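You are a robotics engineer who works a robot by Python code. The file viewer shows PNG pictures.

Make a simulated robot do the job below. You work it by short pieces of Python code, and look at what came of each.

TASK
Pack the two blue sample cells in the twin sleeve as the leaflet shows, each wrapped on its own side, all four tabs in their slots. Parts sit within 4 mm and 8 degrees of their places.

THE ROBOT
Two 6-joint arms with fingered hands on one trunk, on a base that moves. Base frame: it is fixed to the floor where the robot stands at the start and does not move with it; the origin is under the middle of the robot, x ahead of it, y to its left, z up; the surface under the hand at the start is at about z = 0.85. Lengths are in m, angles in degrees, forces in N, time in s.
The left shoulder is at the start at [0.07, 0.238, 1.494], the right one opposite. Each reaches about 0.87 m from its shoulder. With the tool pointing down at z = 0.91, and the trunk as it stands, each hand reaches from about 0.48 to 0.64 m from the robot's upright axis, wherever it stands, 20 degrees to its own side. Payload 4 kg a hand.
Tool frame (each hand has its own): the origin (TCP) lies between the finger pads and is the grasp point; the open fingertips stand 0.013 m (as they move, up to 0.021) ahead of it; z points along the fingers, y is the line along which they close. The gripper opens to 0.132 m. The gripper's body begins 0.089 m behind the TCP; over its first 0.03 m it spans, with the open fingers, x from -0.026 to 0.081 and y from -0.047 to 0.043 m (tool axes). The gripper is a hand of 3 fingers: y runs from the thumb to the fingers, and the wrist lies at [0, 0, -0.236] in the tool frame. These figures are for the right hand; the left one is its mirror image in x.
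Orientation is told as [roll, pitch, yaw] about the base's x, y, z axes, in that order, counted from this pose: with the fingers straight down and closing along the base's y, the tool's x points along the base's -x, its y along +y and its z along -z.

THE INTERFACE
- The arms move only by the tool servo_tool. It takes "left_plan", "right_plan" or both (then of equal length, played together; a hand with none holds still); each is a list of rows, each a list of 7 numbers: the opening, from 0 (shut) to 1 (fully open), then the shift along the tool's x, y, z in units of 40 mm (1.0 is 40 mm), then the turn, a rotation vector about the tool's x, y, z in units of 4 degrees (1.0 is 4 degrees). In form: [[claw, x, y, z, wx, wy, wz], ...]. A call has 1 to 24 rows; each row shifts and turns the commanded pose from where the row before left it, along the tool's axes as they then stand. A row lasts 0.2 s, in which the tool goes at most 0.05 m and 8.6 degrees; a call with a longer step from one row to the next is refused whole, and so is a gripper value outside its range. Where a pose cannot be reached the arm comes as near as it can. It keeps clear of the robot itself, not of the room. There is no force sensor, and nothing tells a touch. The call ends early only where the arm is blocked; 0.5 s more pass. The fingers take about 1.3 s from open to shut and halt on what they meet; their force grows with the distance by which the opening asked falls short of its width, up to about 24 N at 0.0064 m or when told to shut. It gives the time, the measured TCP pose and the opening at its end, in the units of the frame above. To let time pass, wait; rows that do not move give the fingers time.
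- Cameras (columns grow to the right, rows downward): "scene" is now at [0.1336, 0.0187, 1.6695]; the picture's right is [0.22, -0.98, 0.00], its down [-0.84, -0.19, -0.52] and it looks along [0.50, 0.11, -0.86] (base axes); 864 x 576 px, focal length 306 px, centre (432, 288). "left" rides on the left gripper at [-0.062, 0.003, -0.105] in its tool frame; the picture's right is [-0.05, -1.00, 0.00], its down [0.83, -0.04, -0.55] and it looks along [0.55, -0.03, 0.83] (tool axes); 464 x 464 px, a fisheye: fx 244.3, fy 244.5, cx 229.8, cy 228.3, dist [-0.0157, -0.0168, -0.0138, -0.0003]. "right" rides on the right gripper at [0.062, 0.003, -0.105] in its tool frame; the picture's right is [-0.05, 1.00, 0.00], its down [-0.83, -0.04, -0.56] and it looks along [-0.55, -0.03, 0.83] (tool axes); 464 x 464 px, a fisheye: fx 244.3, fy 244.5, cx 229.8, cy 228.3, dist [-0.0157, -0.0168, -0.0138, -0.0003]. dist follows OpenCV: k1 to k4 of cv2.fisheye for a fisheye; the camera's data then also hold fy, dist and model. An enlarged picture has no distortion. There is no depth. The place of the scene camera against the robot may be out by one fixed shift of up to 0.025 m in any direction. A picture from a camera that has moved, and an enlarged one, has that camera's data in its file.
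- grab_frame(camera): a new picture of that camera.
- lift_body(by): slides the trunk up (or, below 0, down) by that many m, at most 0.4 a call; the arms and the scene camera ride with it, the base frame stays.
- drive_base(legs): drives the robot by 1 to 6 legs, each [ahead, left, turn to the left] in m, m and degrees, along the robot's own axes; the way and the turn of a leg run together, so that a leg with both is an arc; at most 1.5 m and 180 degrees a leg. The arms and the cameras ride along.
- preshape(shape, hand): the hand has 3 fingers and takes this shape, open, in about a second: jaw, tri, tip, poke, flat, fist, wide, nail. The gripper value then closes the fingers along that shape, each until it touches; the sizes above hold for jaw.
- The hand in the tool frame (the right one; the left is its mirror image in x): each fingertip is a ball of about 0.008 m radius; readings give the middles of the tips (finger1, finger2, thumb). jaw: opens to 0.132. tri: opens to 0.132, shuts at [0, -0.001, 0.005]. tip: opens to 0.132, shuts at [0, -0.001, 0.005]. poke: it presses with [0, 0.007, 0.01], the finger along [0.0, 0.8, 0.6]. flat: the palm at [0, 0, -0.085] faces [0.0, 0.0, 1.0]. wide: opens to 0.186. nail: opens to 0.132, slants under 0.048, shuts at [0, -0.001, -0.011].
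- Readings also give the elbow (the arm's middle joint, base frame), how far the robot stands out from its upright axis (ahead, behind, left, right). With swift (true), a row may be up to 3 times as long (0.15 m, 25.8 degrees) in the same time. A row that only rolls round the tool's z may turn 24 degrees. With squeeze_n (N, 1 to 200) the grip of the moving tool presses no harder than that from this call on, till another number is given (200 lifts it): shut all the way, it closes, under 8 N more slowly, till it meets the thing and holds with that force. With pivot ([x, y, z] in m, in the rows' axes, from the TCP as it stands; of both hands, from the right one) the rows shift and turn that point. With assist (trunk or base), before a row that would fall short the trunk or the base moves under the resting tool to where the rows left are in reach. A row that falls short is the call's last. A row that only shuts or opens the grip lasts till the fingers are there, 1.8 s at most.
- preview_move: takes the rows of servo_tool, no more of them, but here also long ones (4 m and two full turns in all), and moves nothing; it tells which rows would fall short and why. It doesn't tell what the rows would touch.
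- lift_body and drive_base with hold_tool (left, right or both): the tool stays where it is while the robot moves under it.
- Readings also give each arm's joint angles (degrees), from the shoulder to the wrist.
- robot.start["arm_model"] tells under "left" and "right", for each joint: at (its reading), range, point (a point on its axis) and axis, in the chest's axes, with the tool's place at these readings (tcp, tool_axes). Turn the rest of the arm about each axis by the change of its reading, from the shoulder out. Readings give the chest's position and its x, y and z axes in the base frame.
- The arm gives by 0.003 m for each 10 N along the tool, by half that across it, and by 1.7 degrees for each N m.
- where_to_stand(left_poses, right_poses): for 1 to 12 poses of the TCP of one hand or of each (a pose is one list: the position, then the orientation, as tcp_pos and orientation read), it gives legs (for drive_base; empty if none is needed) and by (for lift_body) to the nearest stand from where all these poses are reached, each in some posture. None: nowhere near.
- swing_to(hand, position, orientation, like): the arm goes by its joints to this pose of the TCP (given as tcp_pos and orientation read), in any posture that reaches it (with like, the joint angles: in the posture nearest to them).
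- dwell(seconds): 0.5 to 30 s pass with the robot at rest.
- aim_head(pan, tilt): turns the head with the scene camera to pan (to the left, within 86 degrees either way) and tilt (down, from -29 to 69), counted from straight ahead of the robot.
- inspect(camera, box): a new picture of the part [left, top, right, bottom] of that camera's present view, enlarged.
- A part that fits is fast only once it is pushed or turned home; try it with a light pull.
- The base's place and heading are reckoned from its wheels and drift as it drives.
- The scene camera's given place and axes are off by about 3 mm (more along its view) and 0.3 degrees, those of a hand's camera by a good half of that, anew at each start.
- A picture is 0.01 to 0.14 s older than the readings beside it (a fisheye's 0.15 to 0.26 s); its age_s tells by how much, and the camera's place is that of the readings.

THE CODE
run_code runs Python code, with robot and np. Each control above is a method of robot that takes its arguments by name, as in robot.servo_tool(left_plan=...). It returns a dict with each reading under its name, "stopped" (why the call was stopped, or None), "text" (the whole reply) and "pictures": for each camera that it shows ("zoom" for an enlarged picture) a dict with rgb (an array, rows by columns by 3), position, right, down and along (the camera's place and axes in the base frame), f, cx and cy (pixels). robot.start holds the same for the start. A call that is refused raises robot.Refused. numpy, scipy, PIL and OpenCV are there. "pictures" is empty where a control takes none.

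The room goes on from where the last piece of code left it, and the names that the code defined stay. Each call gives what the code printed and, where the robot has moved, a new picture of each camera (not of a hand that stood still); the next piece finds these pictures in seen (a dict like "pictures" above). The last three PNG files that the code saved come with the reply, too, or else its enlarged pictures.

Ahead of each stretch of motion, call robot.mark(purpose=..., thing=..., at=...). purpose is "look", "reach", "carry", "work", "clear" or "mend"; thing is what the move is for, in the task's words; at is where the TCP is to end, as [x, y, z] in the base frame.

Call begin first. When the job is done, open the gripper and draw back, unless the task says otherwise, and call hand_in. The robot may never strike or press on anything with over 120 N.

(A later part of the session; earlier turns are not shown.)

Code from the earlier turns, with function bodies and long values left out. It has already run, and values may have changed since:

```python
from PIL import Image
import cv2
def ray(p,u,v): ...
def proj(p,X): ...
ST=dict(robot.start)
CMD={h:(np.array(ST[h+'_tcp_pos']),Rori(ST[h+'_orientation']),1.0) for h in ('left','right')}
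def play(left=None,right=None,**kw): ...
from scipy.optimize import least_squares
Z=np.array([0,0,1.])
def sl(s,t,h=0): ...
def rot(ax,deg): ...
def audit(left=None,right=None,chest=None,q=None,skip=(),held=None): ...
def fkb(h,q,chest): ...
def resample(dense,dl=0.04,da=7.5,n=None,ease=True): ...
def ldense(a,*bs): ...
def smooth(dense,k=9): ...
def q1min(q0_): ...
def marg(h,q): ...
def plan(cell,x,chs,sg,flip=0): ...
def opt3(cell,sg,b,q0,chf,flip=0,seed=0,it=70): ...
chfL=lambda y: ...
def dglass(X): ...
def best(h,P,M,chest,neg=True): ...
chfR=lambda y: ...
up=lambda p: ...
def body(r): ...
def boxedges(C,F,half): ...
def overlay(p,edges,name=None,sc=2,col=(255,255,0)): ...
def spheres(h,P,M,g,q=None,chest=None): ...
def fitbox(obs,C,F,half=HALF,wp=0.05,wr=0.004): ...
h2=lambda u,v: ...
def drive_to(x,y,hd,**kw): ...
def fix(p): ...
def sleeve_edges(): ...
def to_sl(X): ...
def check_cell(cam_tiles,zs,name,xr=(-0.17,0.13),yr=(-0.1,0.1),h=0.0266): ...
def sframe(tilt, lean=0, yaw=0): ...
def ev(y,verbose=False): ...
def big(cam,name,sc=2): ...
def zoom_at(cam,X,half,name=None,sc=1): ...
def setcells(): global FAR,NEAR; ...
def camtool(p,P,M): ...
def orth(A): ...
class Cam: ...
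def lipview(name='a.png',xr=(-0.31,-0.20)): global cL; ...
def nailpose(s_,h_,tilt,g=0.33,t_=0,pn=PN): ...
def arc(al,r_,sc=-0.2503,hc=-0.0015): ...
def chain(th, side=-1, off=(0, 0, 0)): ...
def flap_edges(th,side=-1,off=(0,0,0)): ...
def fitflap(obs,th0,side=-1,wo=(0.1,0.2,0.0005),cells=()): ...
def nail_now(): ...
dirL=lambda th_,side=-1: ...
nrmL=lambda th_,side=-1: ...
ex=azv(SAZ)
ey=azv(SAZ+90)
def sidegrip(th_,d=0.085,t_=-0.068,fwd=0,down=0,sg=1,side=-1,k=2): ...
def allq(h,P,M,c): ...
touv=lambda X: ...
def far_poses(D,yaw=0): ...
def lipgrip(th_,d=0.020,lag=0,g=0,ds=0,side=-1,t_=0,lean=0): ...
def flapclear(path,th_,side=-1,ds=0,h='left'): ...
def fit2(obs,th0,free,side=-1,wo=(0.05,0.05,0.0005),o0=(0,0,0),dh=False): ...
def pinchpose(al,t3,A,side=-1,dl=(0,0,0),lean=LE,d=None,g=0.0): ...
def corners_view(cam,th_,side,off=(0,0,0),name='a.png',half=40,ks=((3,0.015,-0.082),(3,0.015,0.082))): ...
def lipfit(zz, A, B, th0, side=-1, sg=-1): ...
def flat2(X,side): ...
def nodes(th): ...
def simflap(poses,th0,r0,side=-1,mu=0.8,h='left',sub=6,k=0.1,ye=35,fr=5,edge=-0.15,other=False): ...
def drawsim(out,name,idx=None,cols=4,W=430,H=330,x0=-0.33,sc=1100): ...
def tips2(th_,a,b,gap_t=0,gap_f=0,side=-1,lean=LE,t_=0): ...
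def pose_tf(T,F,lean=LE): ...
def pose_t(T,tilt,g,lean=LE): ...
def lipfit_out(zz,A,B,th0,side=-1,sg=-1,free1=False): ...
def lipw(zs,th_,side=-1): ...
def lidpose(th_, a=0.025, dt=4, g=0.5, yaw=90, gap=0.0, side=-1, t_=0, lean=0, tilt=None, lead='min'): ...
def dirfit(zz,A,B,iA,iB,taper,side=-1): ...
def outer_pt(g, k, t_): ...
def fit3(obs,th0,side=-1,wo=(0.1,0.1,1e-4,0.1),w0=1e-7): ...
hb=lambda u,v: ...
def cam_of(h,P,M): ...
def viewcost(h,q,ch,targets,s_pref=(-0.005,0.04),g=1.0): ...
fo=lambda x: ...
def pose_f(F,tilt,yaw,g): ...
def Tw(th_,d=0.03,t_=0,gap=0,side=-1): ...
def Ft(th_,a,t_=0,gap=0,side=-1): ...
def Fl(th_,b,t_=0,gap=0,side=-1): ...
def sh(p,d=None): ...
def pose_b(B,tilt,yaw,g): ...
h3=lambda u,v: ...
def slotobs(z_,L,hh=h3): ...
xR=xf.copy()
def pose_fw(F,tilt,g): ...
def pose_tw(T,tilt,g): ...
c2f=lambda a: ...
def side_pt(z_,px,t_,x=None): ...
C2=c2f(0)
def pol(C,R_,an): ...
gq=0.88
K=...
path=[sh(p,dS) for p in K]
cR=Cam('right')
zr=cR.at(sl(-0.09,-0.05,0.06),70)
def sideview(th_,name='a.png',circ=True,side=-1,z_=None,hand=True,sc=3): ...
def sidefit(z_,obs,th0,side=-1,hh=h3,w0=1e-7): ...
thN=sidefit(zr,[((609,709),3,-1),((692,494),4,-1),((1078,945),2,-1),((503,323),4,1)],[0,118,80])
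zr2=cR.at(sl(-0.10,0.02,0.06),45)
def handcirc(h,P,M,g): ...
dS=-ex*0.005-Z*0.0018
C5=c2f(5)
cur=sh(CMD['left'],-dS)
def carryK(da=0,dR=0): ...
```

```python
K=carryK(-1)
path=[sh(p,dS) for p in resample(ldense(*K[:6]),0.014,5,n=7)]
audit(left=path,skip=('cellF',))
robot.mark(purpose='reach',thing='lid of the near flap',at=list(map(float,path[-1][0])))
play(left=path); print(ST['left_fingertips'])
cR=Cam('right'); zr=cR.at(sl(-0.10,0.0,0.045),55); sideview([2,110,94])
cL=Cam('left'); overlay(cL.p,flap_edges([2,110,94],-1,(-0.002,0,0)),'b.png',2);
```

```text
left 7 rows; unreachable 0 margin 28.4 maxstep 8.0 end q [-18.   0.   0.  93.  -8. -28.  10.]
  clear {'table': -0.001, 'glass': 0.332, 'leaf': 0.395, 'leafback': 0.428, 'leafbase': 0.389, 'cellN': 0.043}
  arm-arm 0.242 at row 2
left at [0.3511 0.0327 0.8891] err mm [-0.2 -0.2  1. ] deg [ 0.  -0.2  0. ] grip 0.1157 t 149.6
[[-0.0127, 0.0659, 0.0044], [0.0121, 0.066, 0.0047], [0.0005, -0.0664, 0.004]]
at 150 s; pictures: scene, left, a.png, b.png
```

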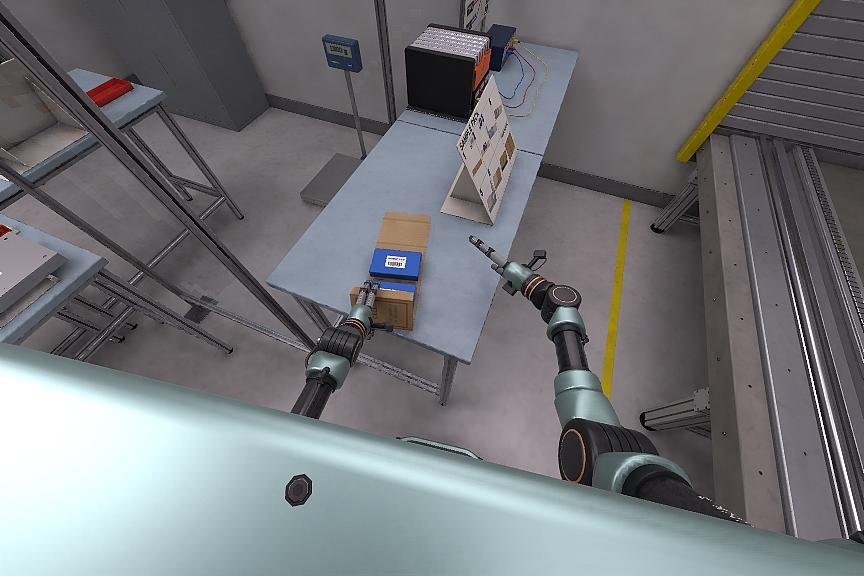

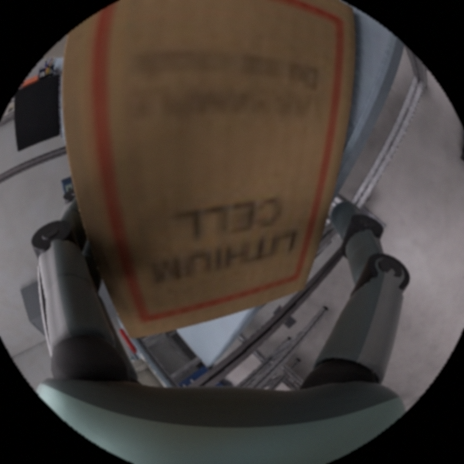

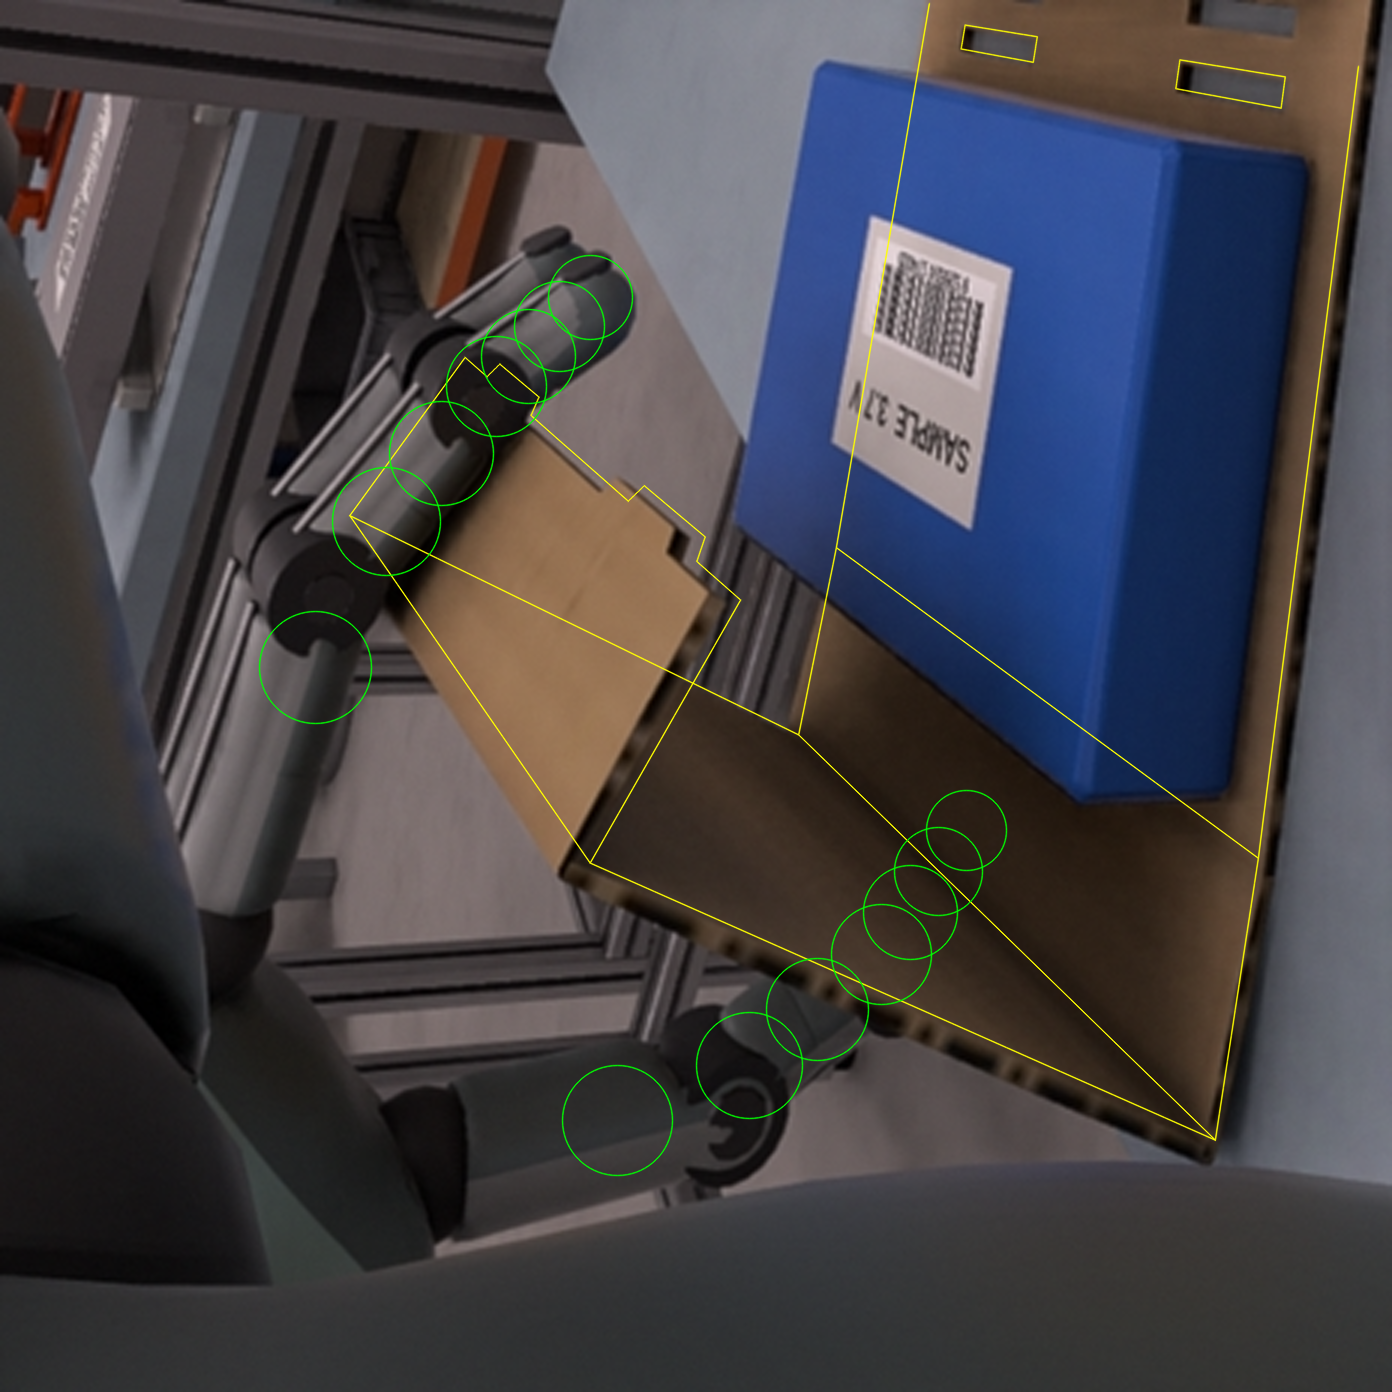

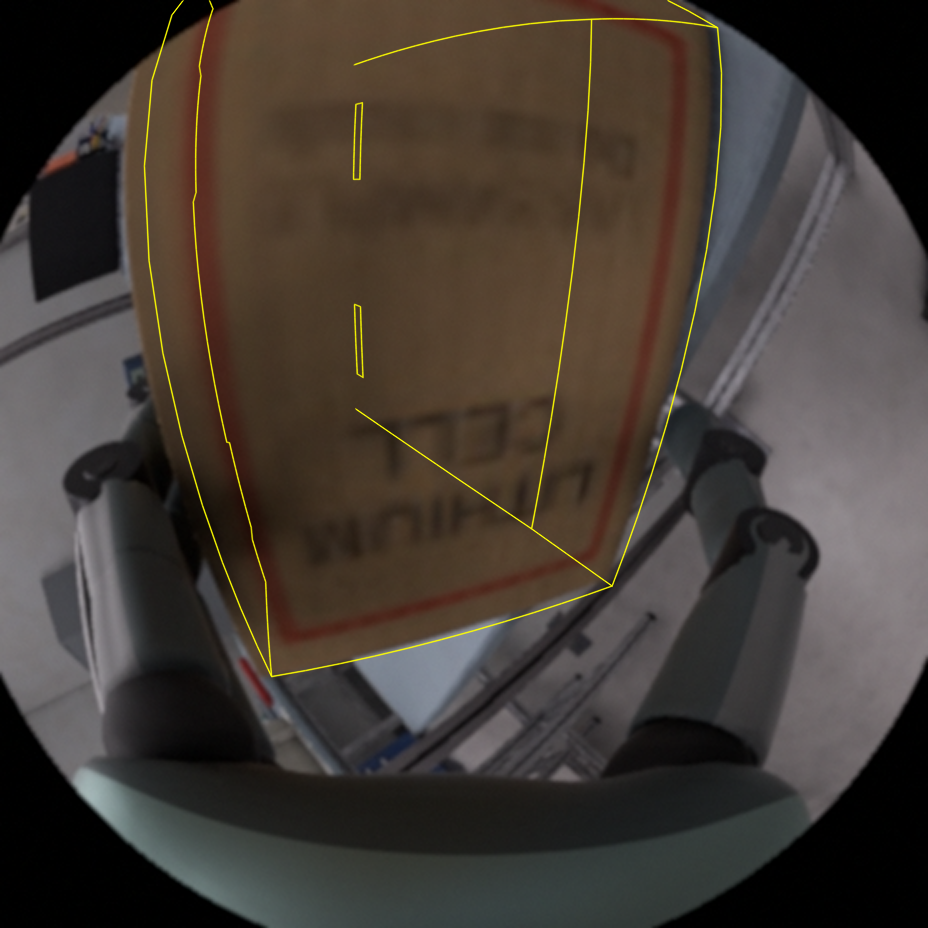

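```python
P,M,g0=CMD['left']; P1=P+M[:,1]*0.0015
play(left=[(P1,M,0.82),(P1,M,0.77)],squeeze_n=8); print(ST['left_fingertips'])
cR=Cam('right'); zr=cR.at(sl(-0.10,0.0,0.045),55); sideview(None,hand=False)
cL=Cam('left'); Image.fromarray(cv2.resize(cL.p['rgb'],None,fx=2,fy=2,interpolation=cv2.INTER_CUBIC)).save('b.png')
```

```text
left at [0.3511 0.0331 0.8895] err mm [-1.  -0.4  0.3] deg [-0.1  0.2  0. ] grip 0.1069 t 153.1
[[-0.0122, 0.0595, 0.0067], [0.0121, 0.0602, 0.0061], [-0.0004, -0.0618, 0.0053]]
at 153 s; pictures: scene, left, a.png, b.png
```

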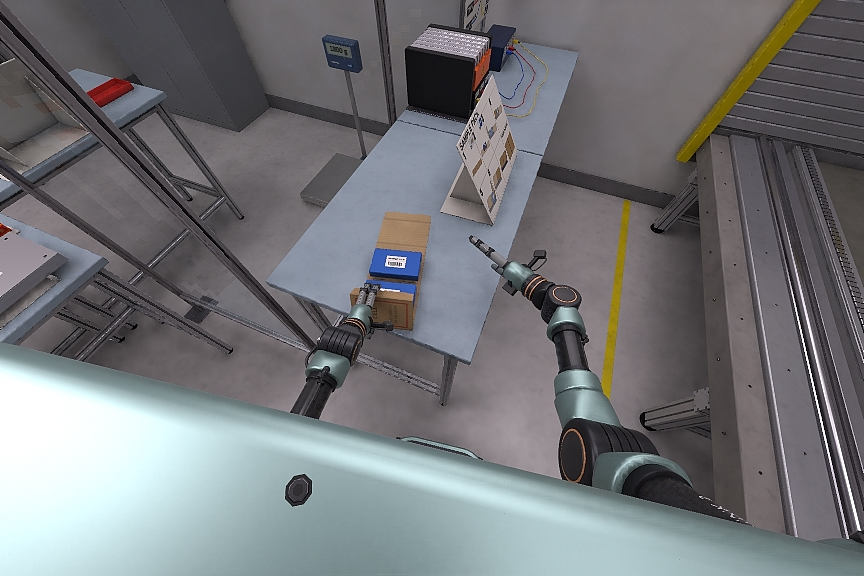

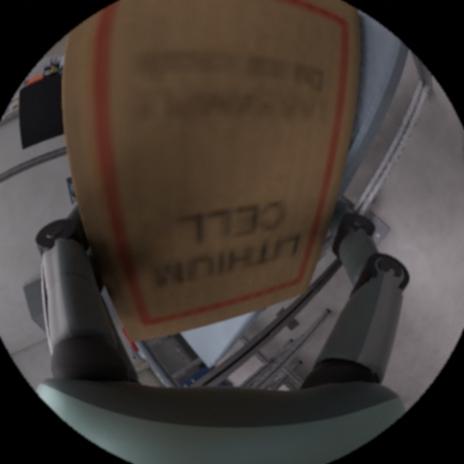

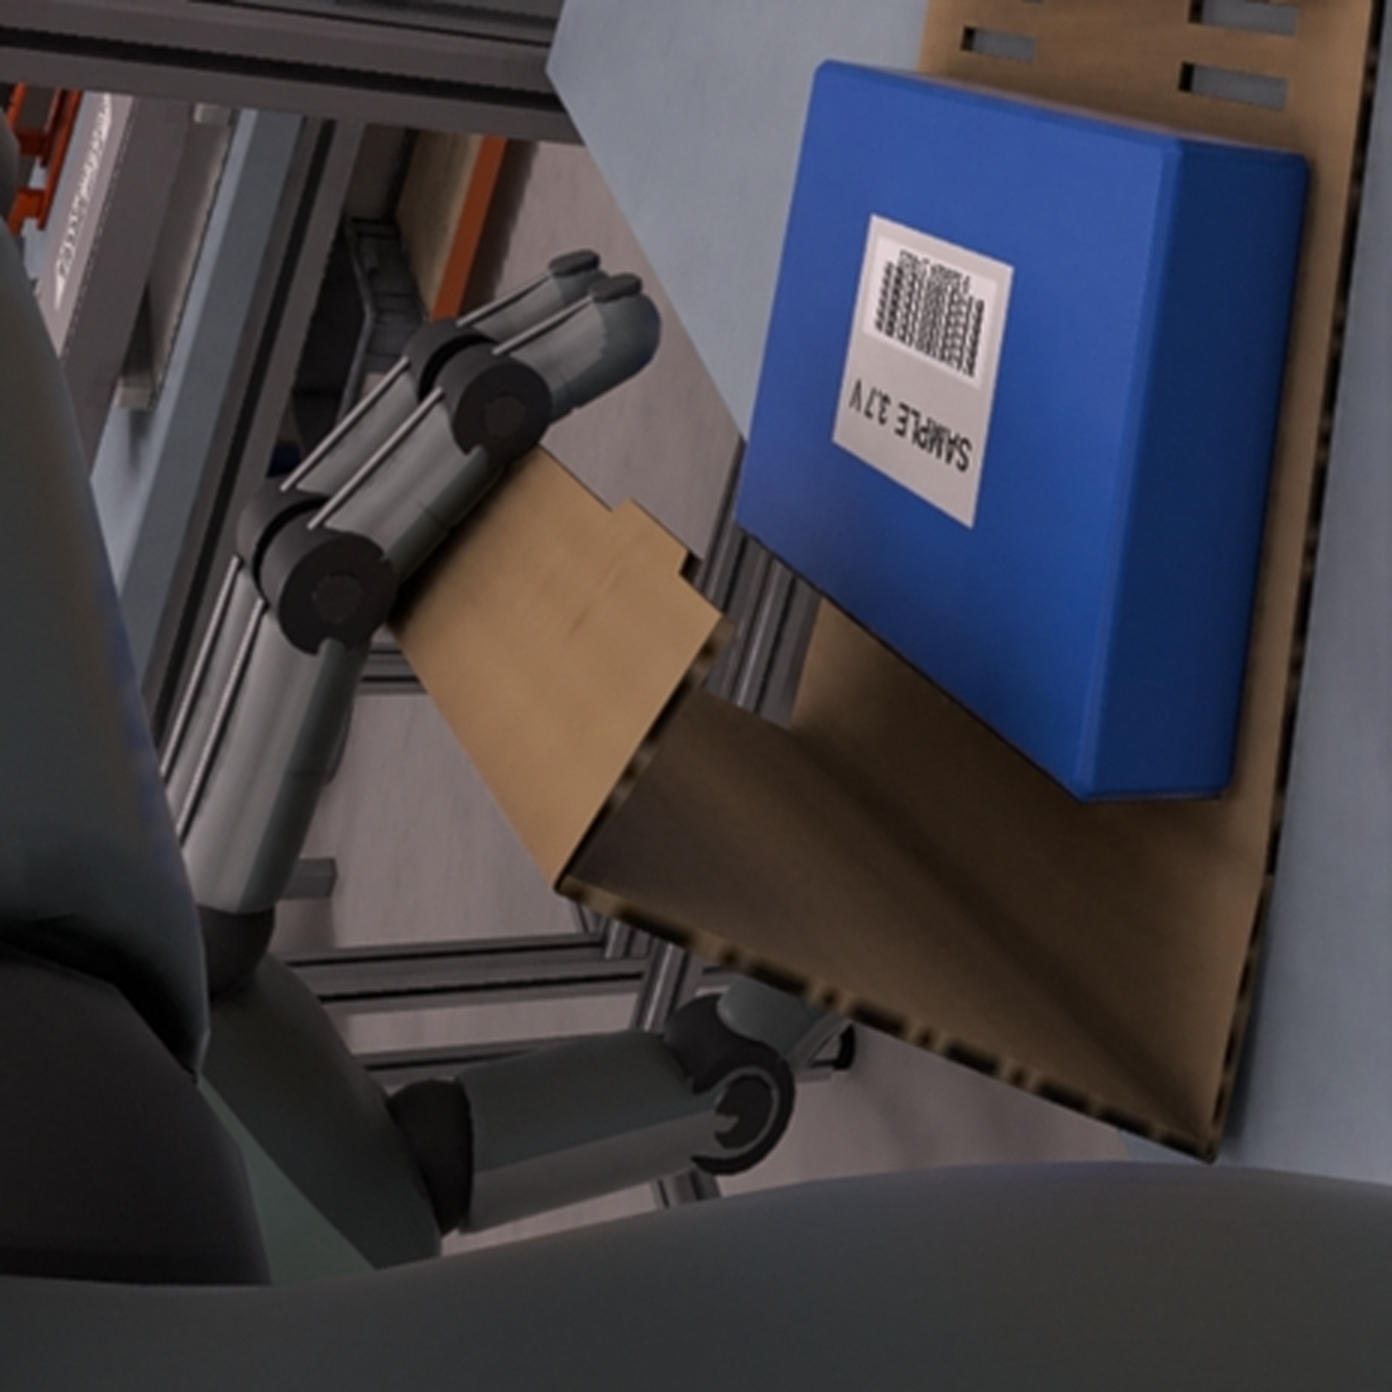

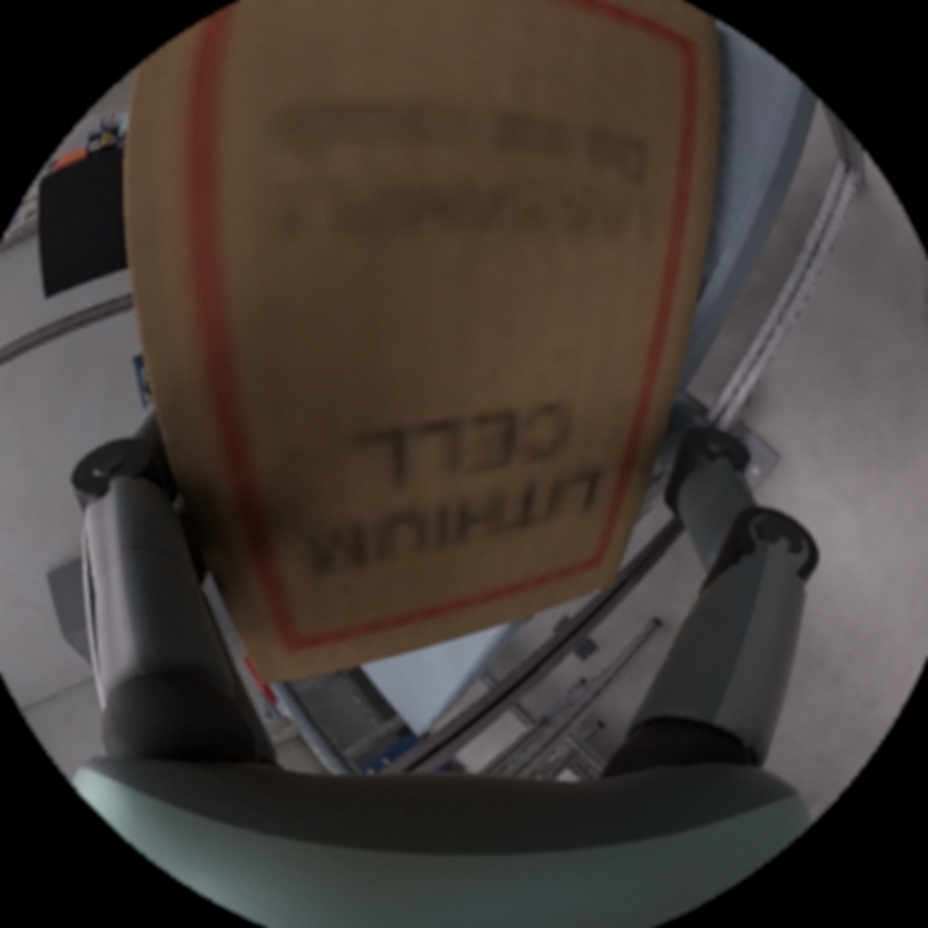

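```python
thN=sidefit(zr,[((556,887),3,-1),((722,614),4,-1),((1211,1163),2,-1)],[3,108,100])
P0,M0,_=CMD['left']; Cc=c2f(thN[0])+dS; al0=thN[0]+thN[1]
def carried(a,al,g,dy=0):
    Q=rot(ey,al-al0); M=Q@M0; return (c2f(a)+dS+Q@(P0-Cc)+M[:,1]*dy,M,g)
K=[CMD['left'],carried(15,112,0.77),carried(28,114,0.77),carried(42,117,0.77,-0.0003),carried(56,120,0.80,-0.0014),carried(70,123,0.83,-0.0026),carried(82,125,0.83,-0.0034),carried(90,127,0.83,-0.004)]
print([round(np.degrees(np.arcsin(p[1][:,2]@ex))) for p in K])
out=simflap([sh((p[0],p[1],max(p[2],0.82)+0.02*(i>3)+0.02*(i>5)),-dS) for i,p in enumerate(K)],thN,[5,107,82],mu=0.8,k=(0.13,0.1,0.1),edge=-0.138,ye=30); drawsim(out,'a.png')
audit(left=K[1:],skip=('cellF',))
```

```text
angles [  3.6 107.4  99.5] res [0.8 0.4 0.8] tab mid [-78.6  -0.   84.2] apex [-110.4   -0.   101.2]
[47, 46, 44, 41, 38, 35, 33, 31]
left 7 rows; unreachable 0 margin 28.9 maxstep 6.0 end q [ -4.   2.   0.  92.  -1. -57.   6.]
  clear {'table': -0.007, 'glass': 0.317, 'leaf': 0.361, 'leafback': 0.386, 'leafbase': 0.347, 'cellN': 0.009}
  arm-arm 0.208 at row 6
at 153 s; pictures: a.png
```

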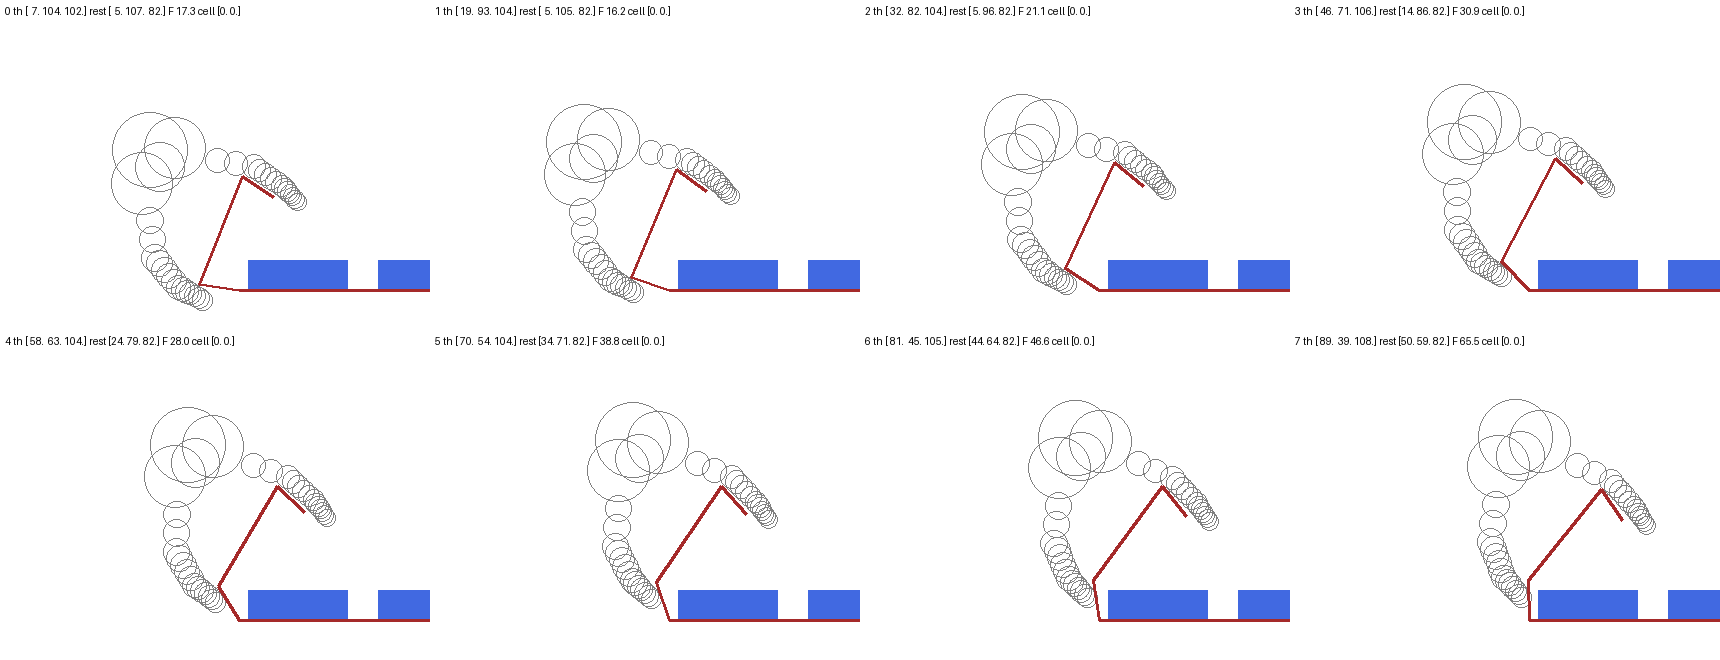

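```python
path=[K[1],K[2],K[3],K[4],K[5]]
path=[carried(8,111,0.77)]+path
robot.mark(purpose='work',thing='wall of the near flap',at=list(map(float,path[-1][0])))
play(left=path); print(ST['left_fingertips'])
cR=Cam('right'); zr=cR.at(sl(-0.075,0.0,0.055),60); sideview([70,53,100],hand=False)
```

```text
left at [0.3736 0.049  0.9074] err mm [-0.4 -1.9 -2.2] deg [ 0.1  0.1 -0.1] grip 0.1112 t 154.8
[[-0.0123, 0.0587, 0.0063], [0.0118, 0.062, 0.006], [0.0003, -0.0711, 0.0028]]
at 155 s; pictures: scene, left, a.png
```

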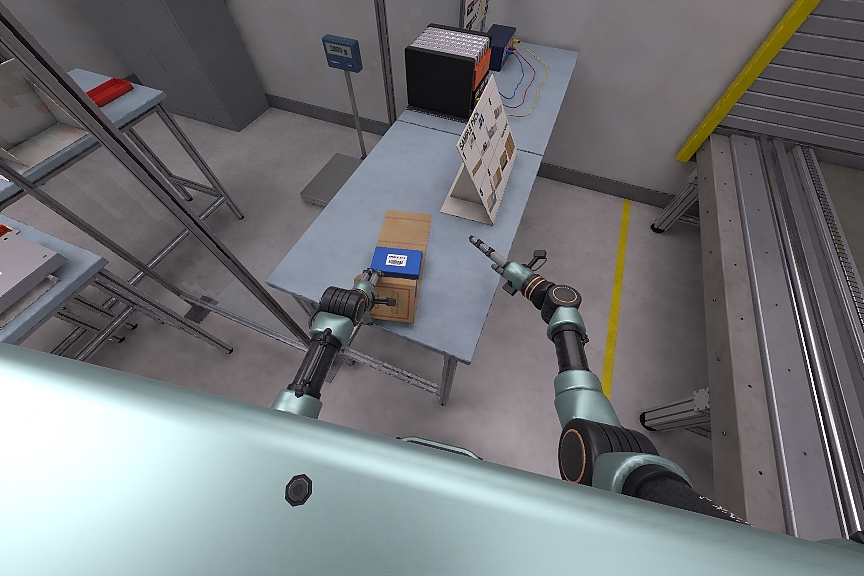

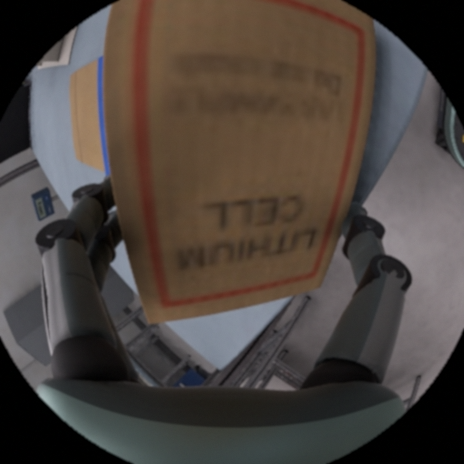

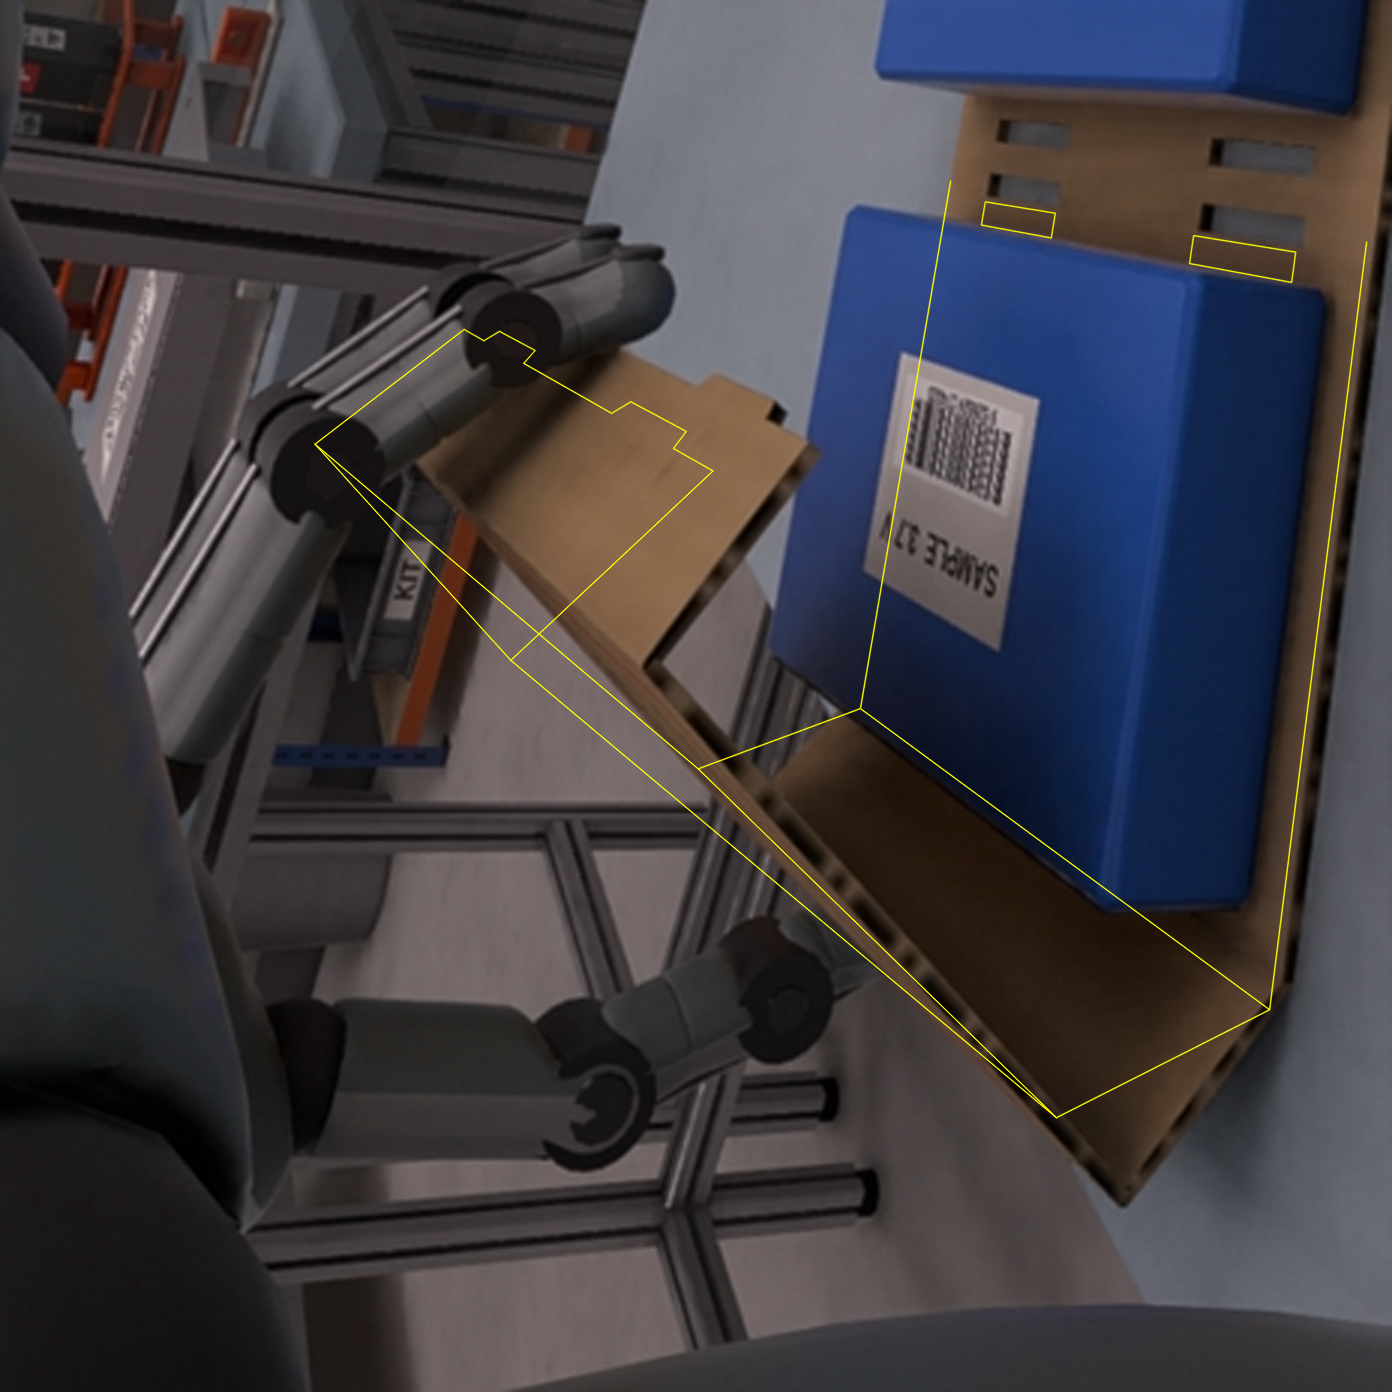

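```python
SLr=[(1205,205,-0.0034,-0.028),(1306,218,-0.0034,-0.062),(1302,247,-0.0084,-0.062),(1200,230,-0.0084,-0.028),(1213,139,0.0084,-0.028),(1316,148,0.0084,-0.062),(1312,176,0.0034,-0.062),(991,173,-0.0034,0.062),(988,196,-0.0084,0.062),(1000,120,0.0084,0.062)]
obs=slotobs(zr,SLr)+[(zr,h3(643,665),3,-1),(zr,h3(808,441),4,-1),(zr,h3(1126,1206),2,-1)]
def refit(obs,th0,side=-1):
    def f(x):
        g=chain(x[:3],side,x[3:6]); out=[]
        for p,px,k,t_ in obs:
            X=outer_pt(g,k,t_) if np.isscalar(k) else chain([0,0,0],-1,x[3:6])(*k)
            out+=list(np.cross(X+Z*xR[6]-np.array(p['position']),ray(p,*px)))
        return np.r_[out,(x[:3]-th0)*1e-7]
    s=least_squares(f,np.r_[th0,xR[3:6]],x_scale=[1,1,1,0.001,0.001,1]); r_=f(s.x)[:3*len(obs)].reshape(-1,3)
    print('angles',s.x[:3].round(1),'shift',((s.x[3:5]-xR[3:5])*1000).round(1),(s.x[5]-xR[5]).round(1),'res',(np.linalg.norm(r_,axis=1)*1000).round(1)); return s.x
xf=refit(obs,np.array([42,88,88.])); thN=xf[:3]
dS=dS+ex*(xf[3]-xR[3]); xR[3:6]=xf[3:6]
P,M,_=CMD['left']; print([to_sl(P+M@np.array(t_)-dS).round(1) for t_ in ST['left_fingertips']],to_sl(c2f(thN[0])))
sideview(thN)
cL=Cam('left'); cL.at(P+M@np.array([0,-0.065,0]),50,'b.png',2);
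```

```text
angles [38.4 91.6 83.6] shift [ 6.  -1.7] -0.0 res [0.6 0.3 0.1 0.2 0.4 0.4 0.1 0.5 0.3 0.4 0.5 0.5 1.6]
[array([-31.9,  18. ,  86.9]), array([-29.4,  42.1,  89.1]), array([-140.2,   30.6,   15.3])] [-140.7308   30.32     22.3388]
at 155 s; pictures: a.png, b.png
```

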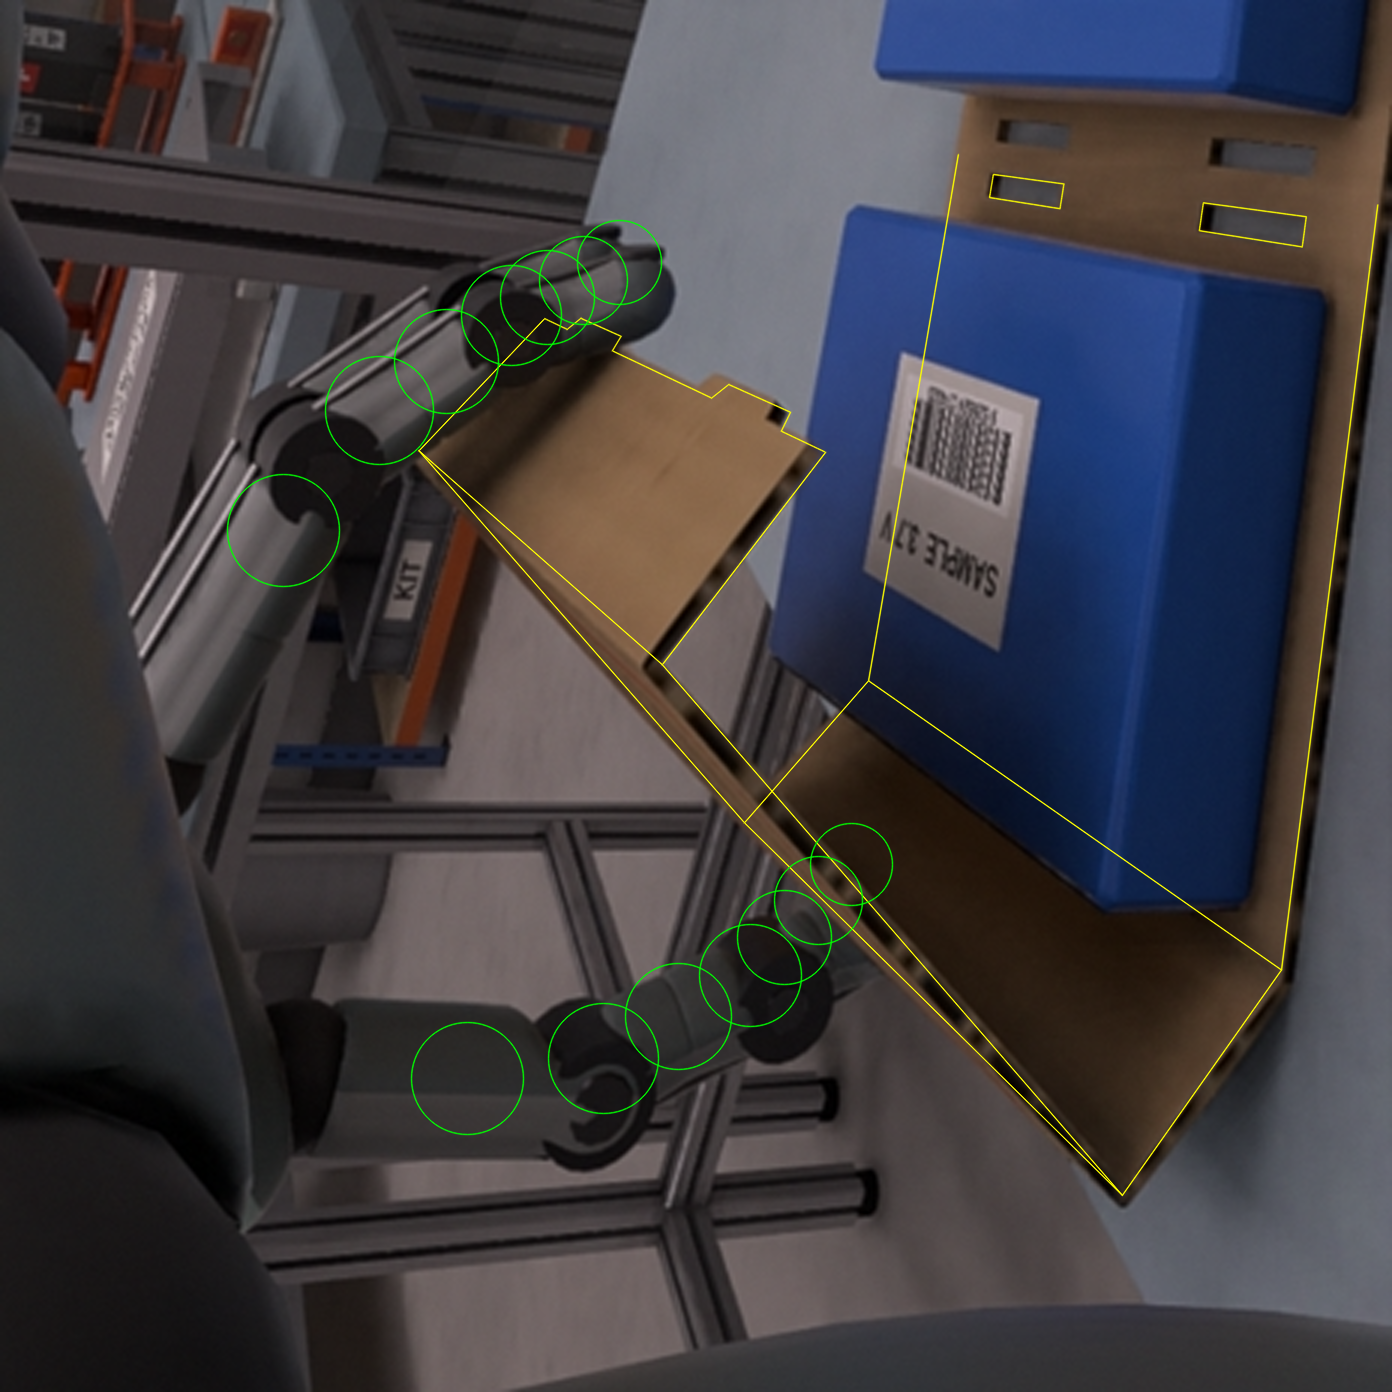

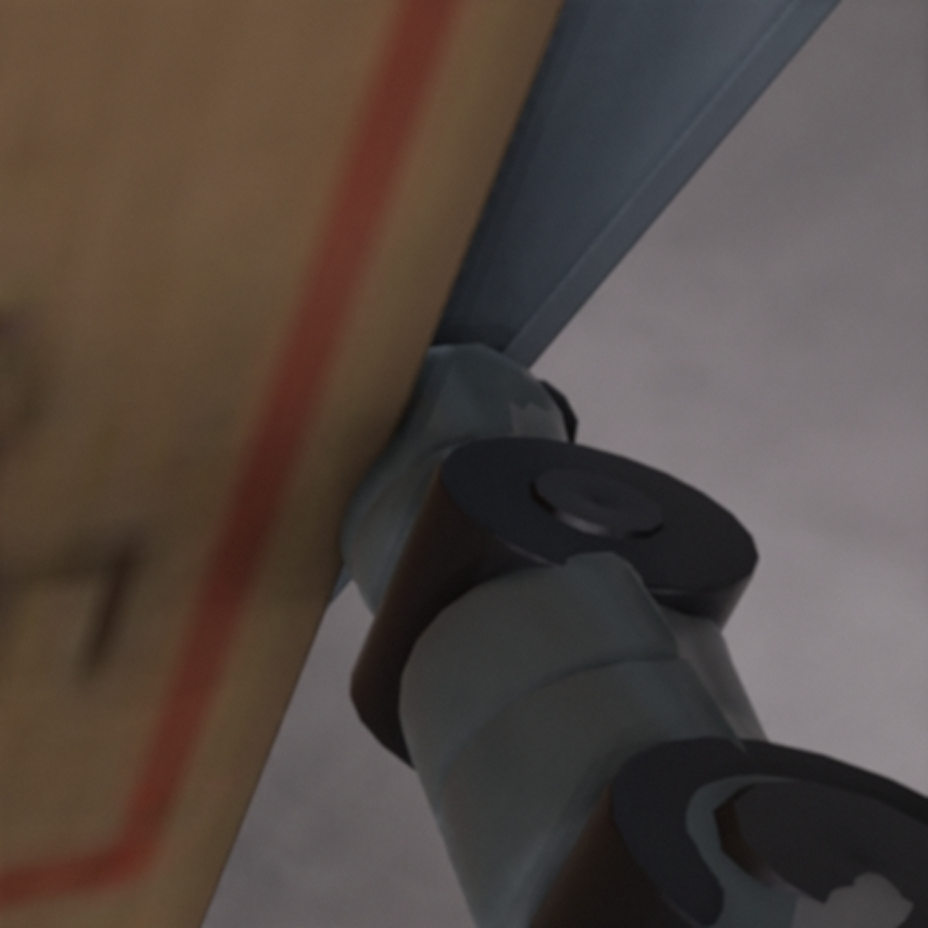

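```python
P,M,g0=CMD['left']; T0=P+M@np.array([0,-0.0711,0.003]); print(to_sl(T0))
def about_T(dsh,dtilt,g):
    Mn=rot(ey,-dtilt)@M; return (T0+ex*dsh[0]+Z*dsh[1]-Mn@np.array([0,-0.0711+(0.83-g)*0.066,0.003]),Mn,g)
path=[about_T((0.0,0.001),0,0.78),about_T((0.001,0.004),3,0.75),about_T((0.003,0.008),8,0.75),about_T((0.0065,0.0115),13,0.75),about_T((0.0095,0.0135),17,0.75)]
audit(left=path,skip=('cellF',))
robot.mark(purpose='work',thing='wall of the near flap',at=list(map(float,path[-1][0])))
play(left=path,squeeze_n=12); print(ST['left_fingertips'])
cR=Cam('right'); zr=cR.at(sl(-0.085,0.0,0.06),62); sideview([70,45,100],hand=False)
```

```text
[-139.0304   30.32     13.342 ]
left 5 rows; unreachable 0 margin 29.2 maxstep 7.0 end q [-18.   1.   0.  99.  -8. -29.  11.]
  clear {'table': 0.013, 'glass': 0.323, 'leaf': 0.377, 'leafback': 0.405, 'leafbase': 0.366, 'cellN': 0.011}
  arm-arm 0.222 at row 0
left at [0.3661 0.0434 0.9376] err mm [-1. -2.  4.] deg [-0.  -0.3 -0.3] grip 0.0966 t 156.3
[[-0.0122, 0.0549, 0.0068], [0.0122, 0.0562, 0.0059], [0.0007, -0.0624, 0.0046]]
at 157 s; pictures: scene, left, a.png
```

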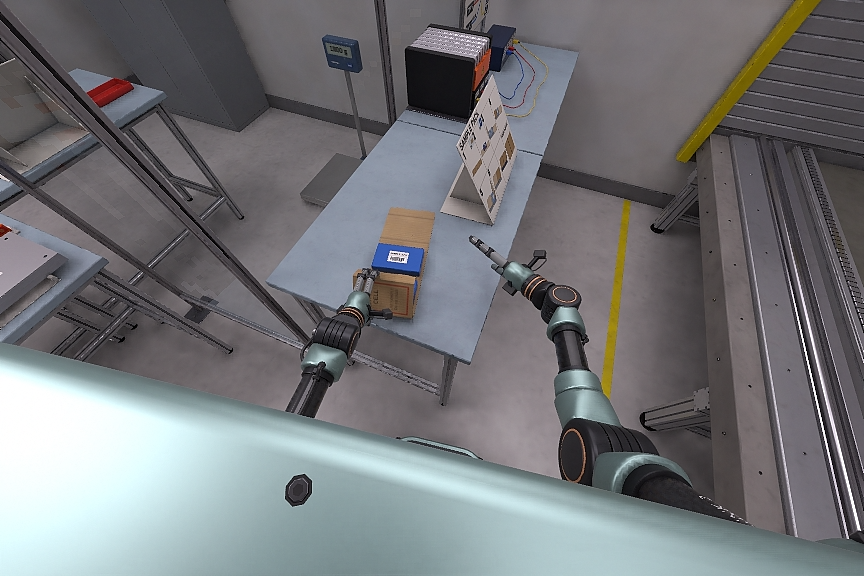

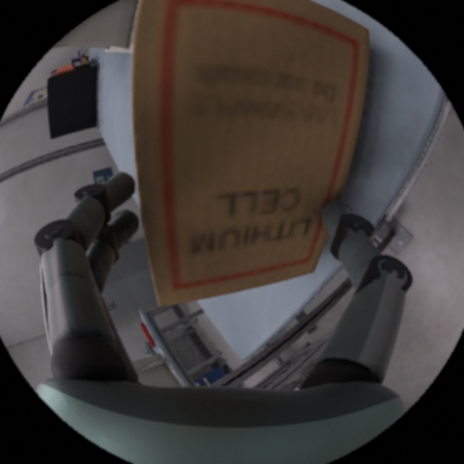

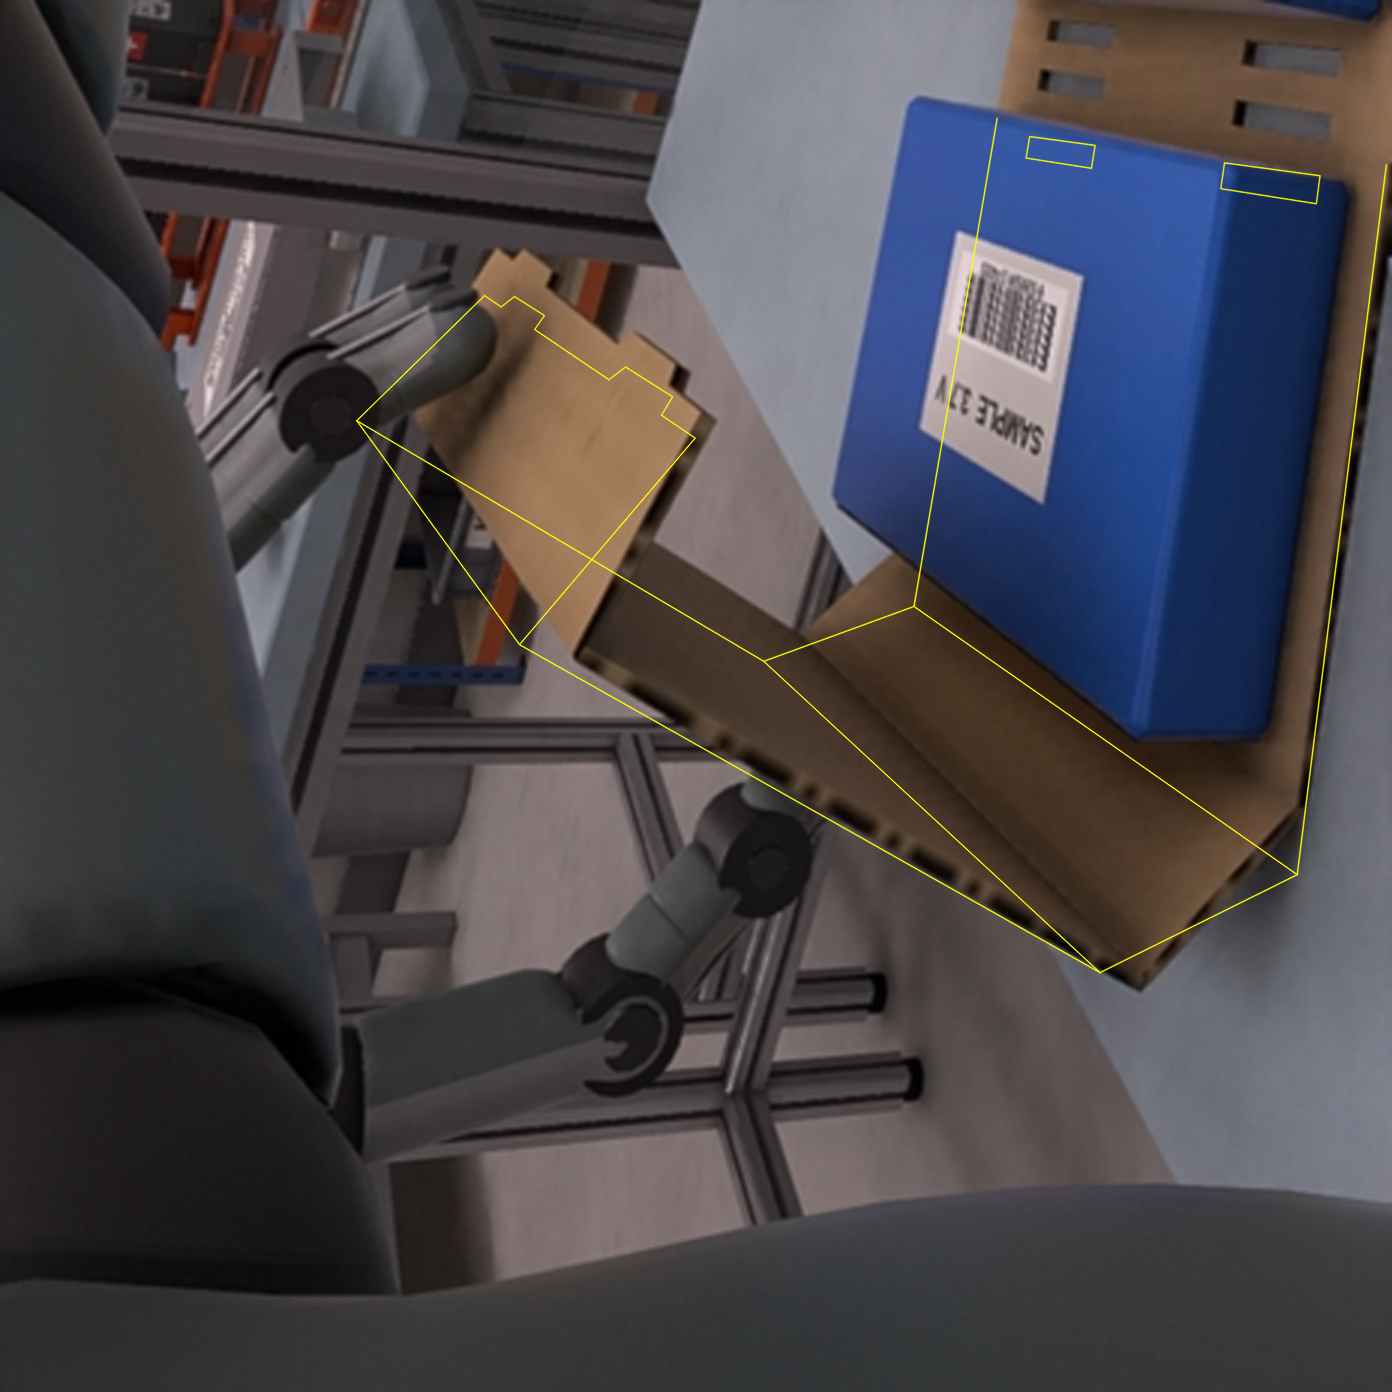

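```python
SLr=[(1237,100,-0.0034,-0.028),(1331,113,-0.0034,-0.062),(1328,140,-0.0084,-0.062),(1233,125,-0.0084,-0.028),(1246,40,0.0084,-0.028),(1340,50,0.0084,-0.062),(1338,76,0.0034,-0.062),(1041,70,-0.0034,0.062),(1038,90,-0.0084,0.062),(1049,20,0.0084,0.062)]
obs=slotobs(zr,SLr)+[(zr,h3(574,656),3,-1),(zr,h3(700,406),4,-1),(zr,h3(1143,991),2,-1),(zr,h3(497,248),4,1)]
xf=refit(obs,np.array([42,73,84.])); thN=xf[:3]
dS=dS+ex*(xf[3]-xR[3]); xR[3:6]=xf[3:6]; print(xR)
sideview(thN)
oR=ex*xR[3]+ey*xR[4]+Z*xR[6]
z4=cR.at(sl(-0.118,-0.075,0.012)+oR,20); sideview(thN,'b.png',z_=z4,hand=False); Image.fromarray(cv2.resize(z4['rgb'],None,fx=3,fy=3,interpolation=cv2.INTER_CUBIC)).save('c.png')
```

```text
angles [43.1 73.5 84.2] shift [13.5 -1.1] -1.9 res [0.4 0.1 0.2 0.3 0.3 0.5 0.3 0.3 0.3 0.5 0.5 0.3 1.6 0.2]
[ -0.724  142.5132 101.177    0.0133   0.0018  -1.5522  -0.0016]
at 157 s; pictures: a.png, b.png, c.png
```

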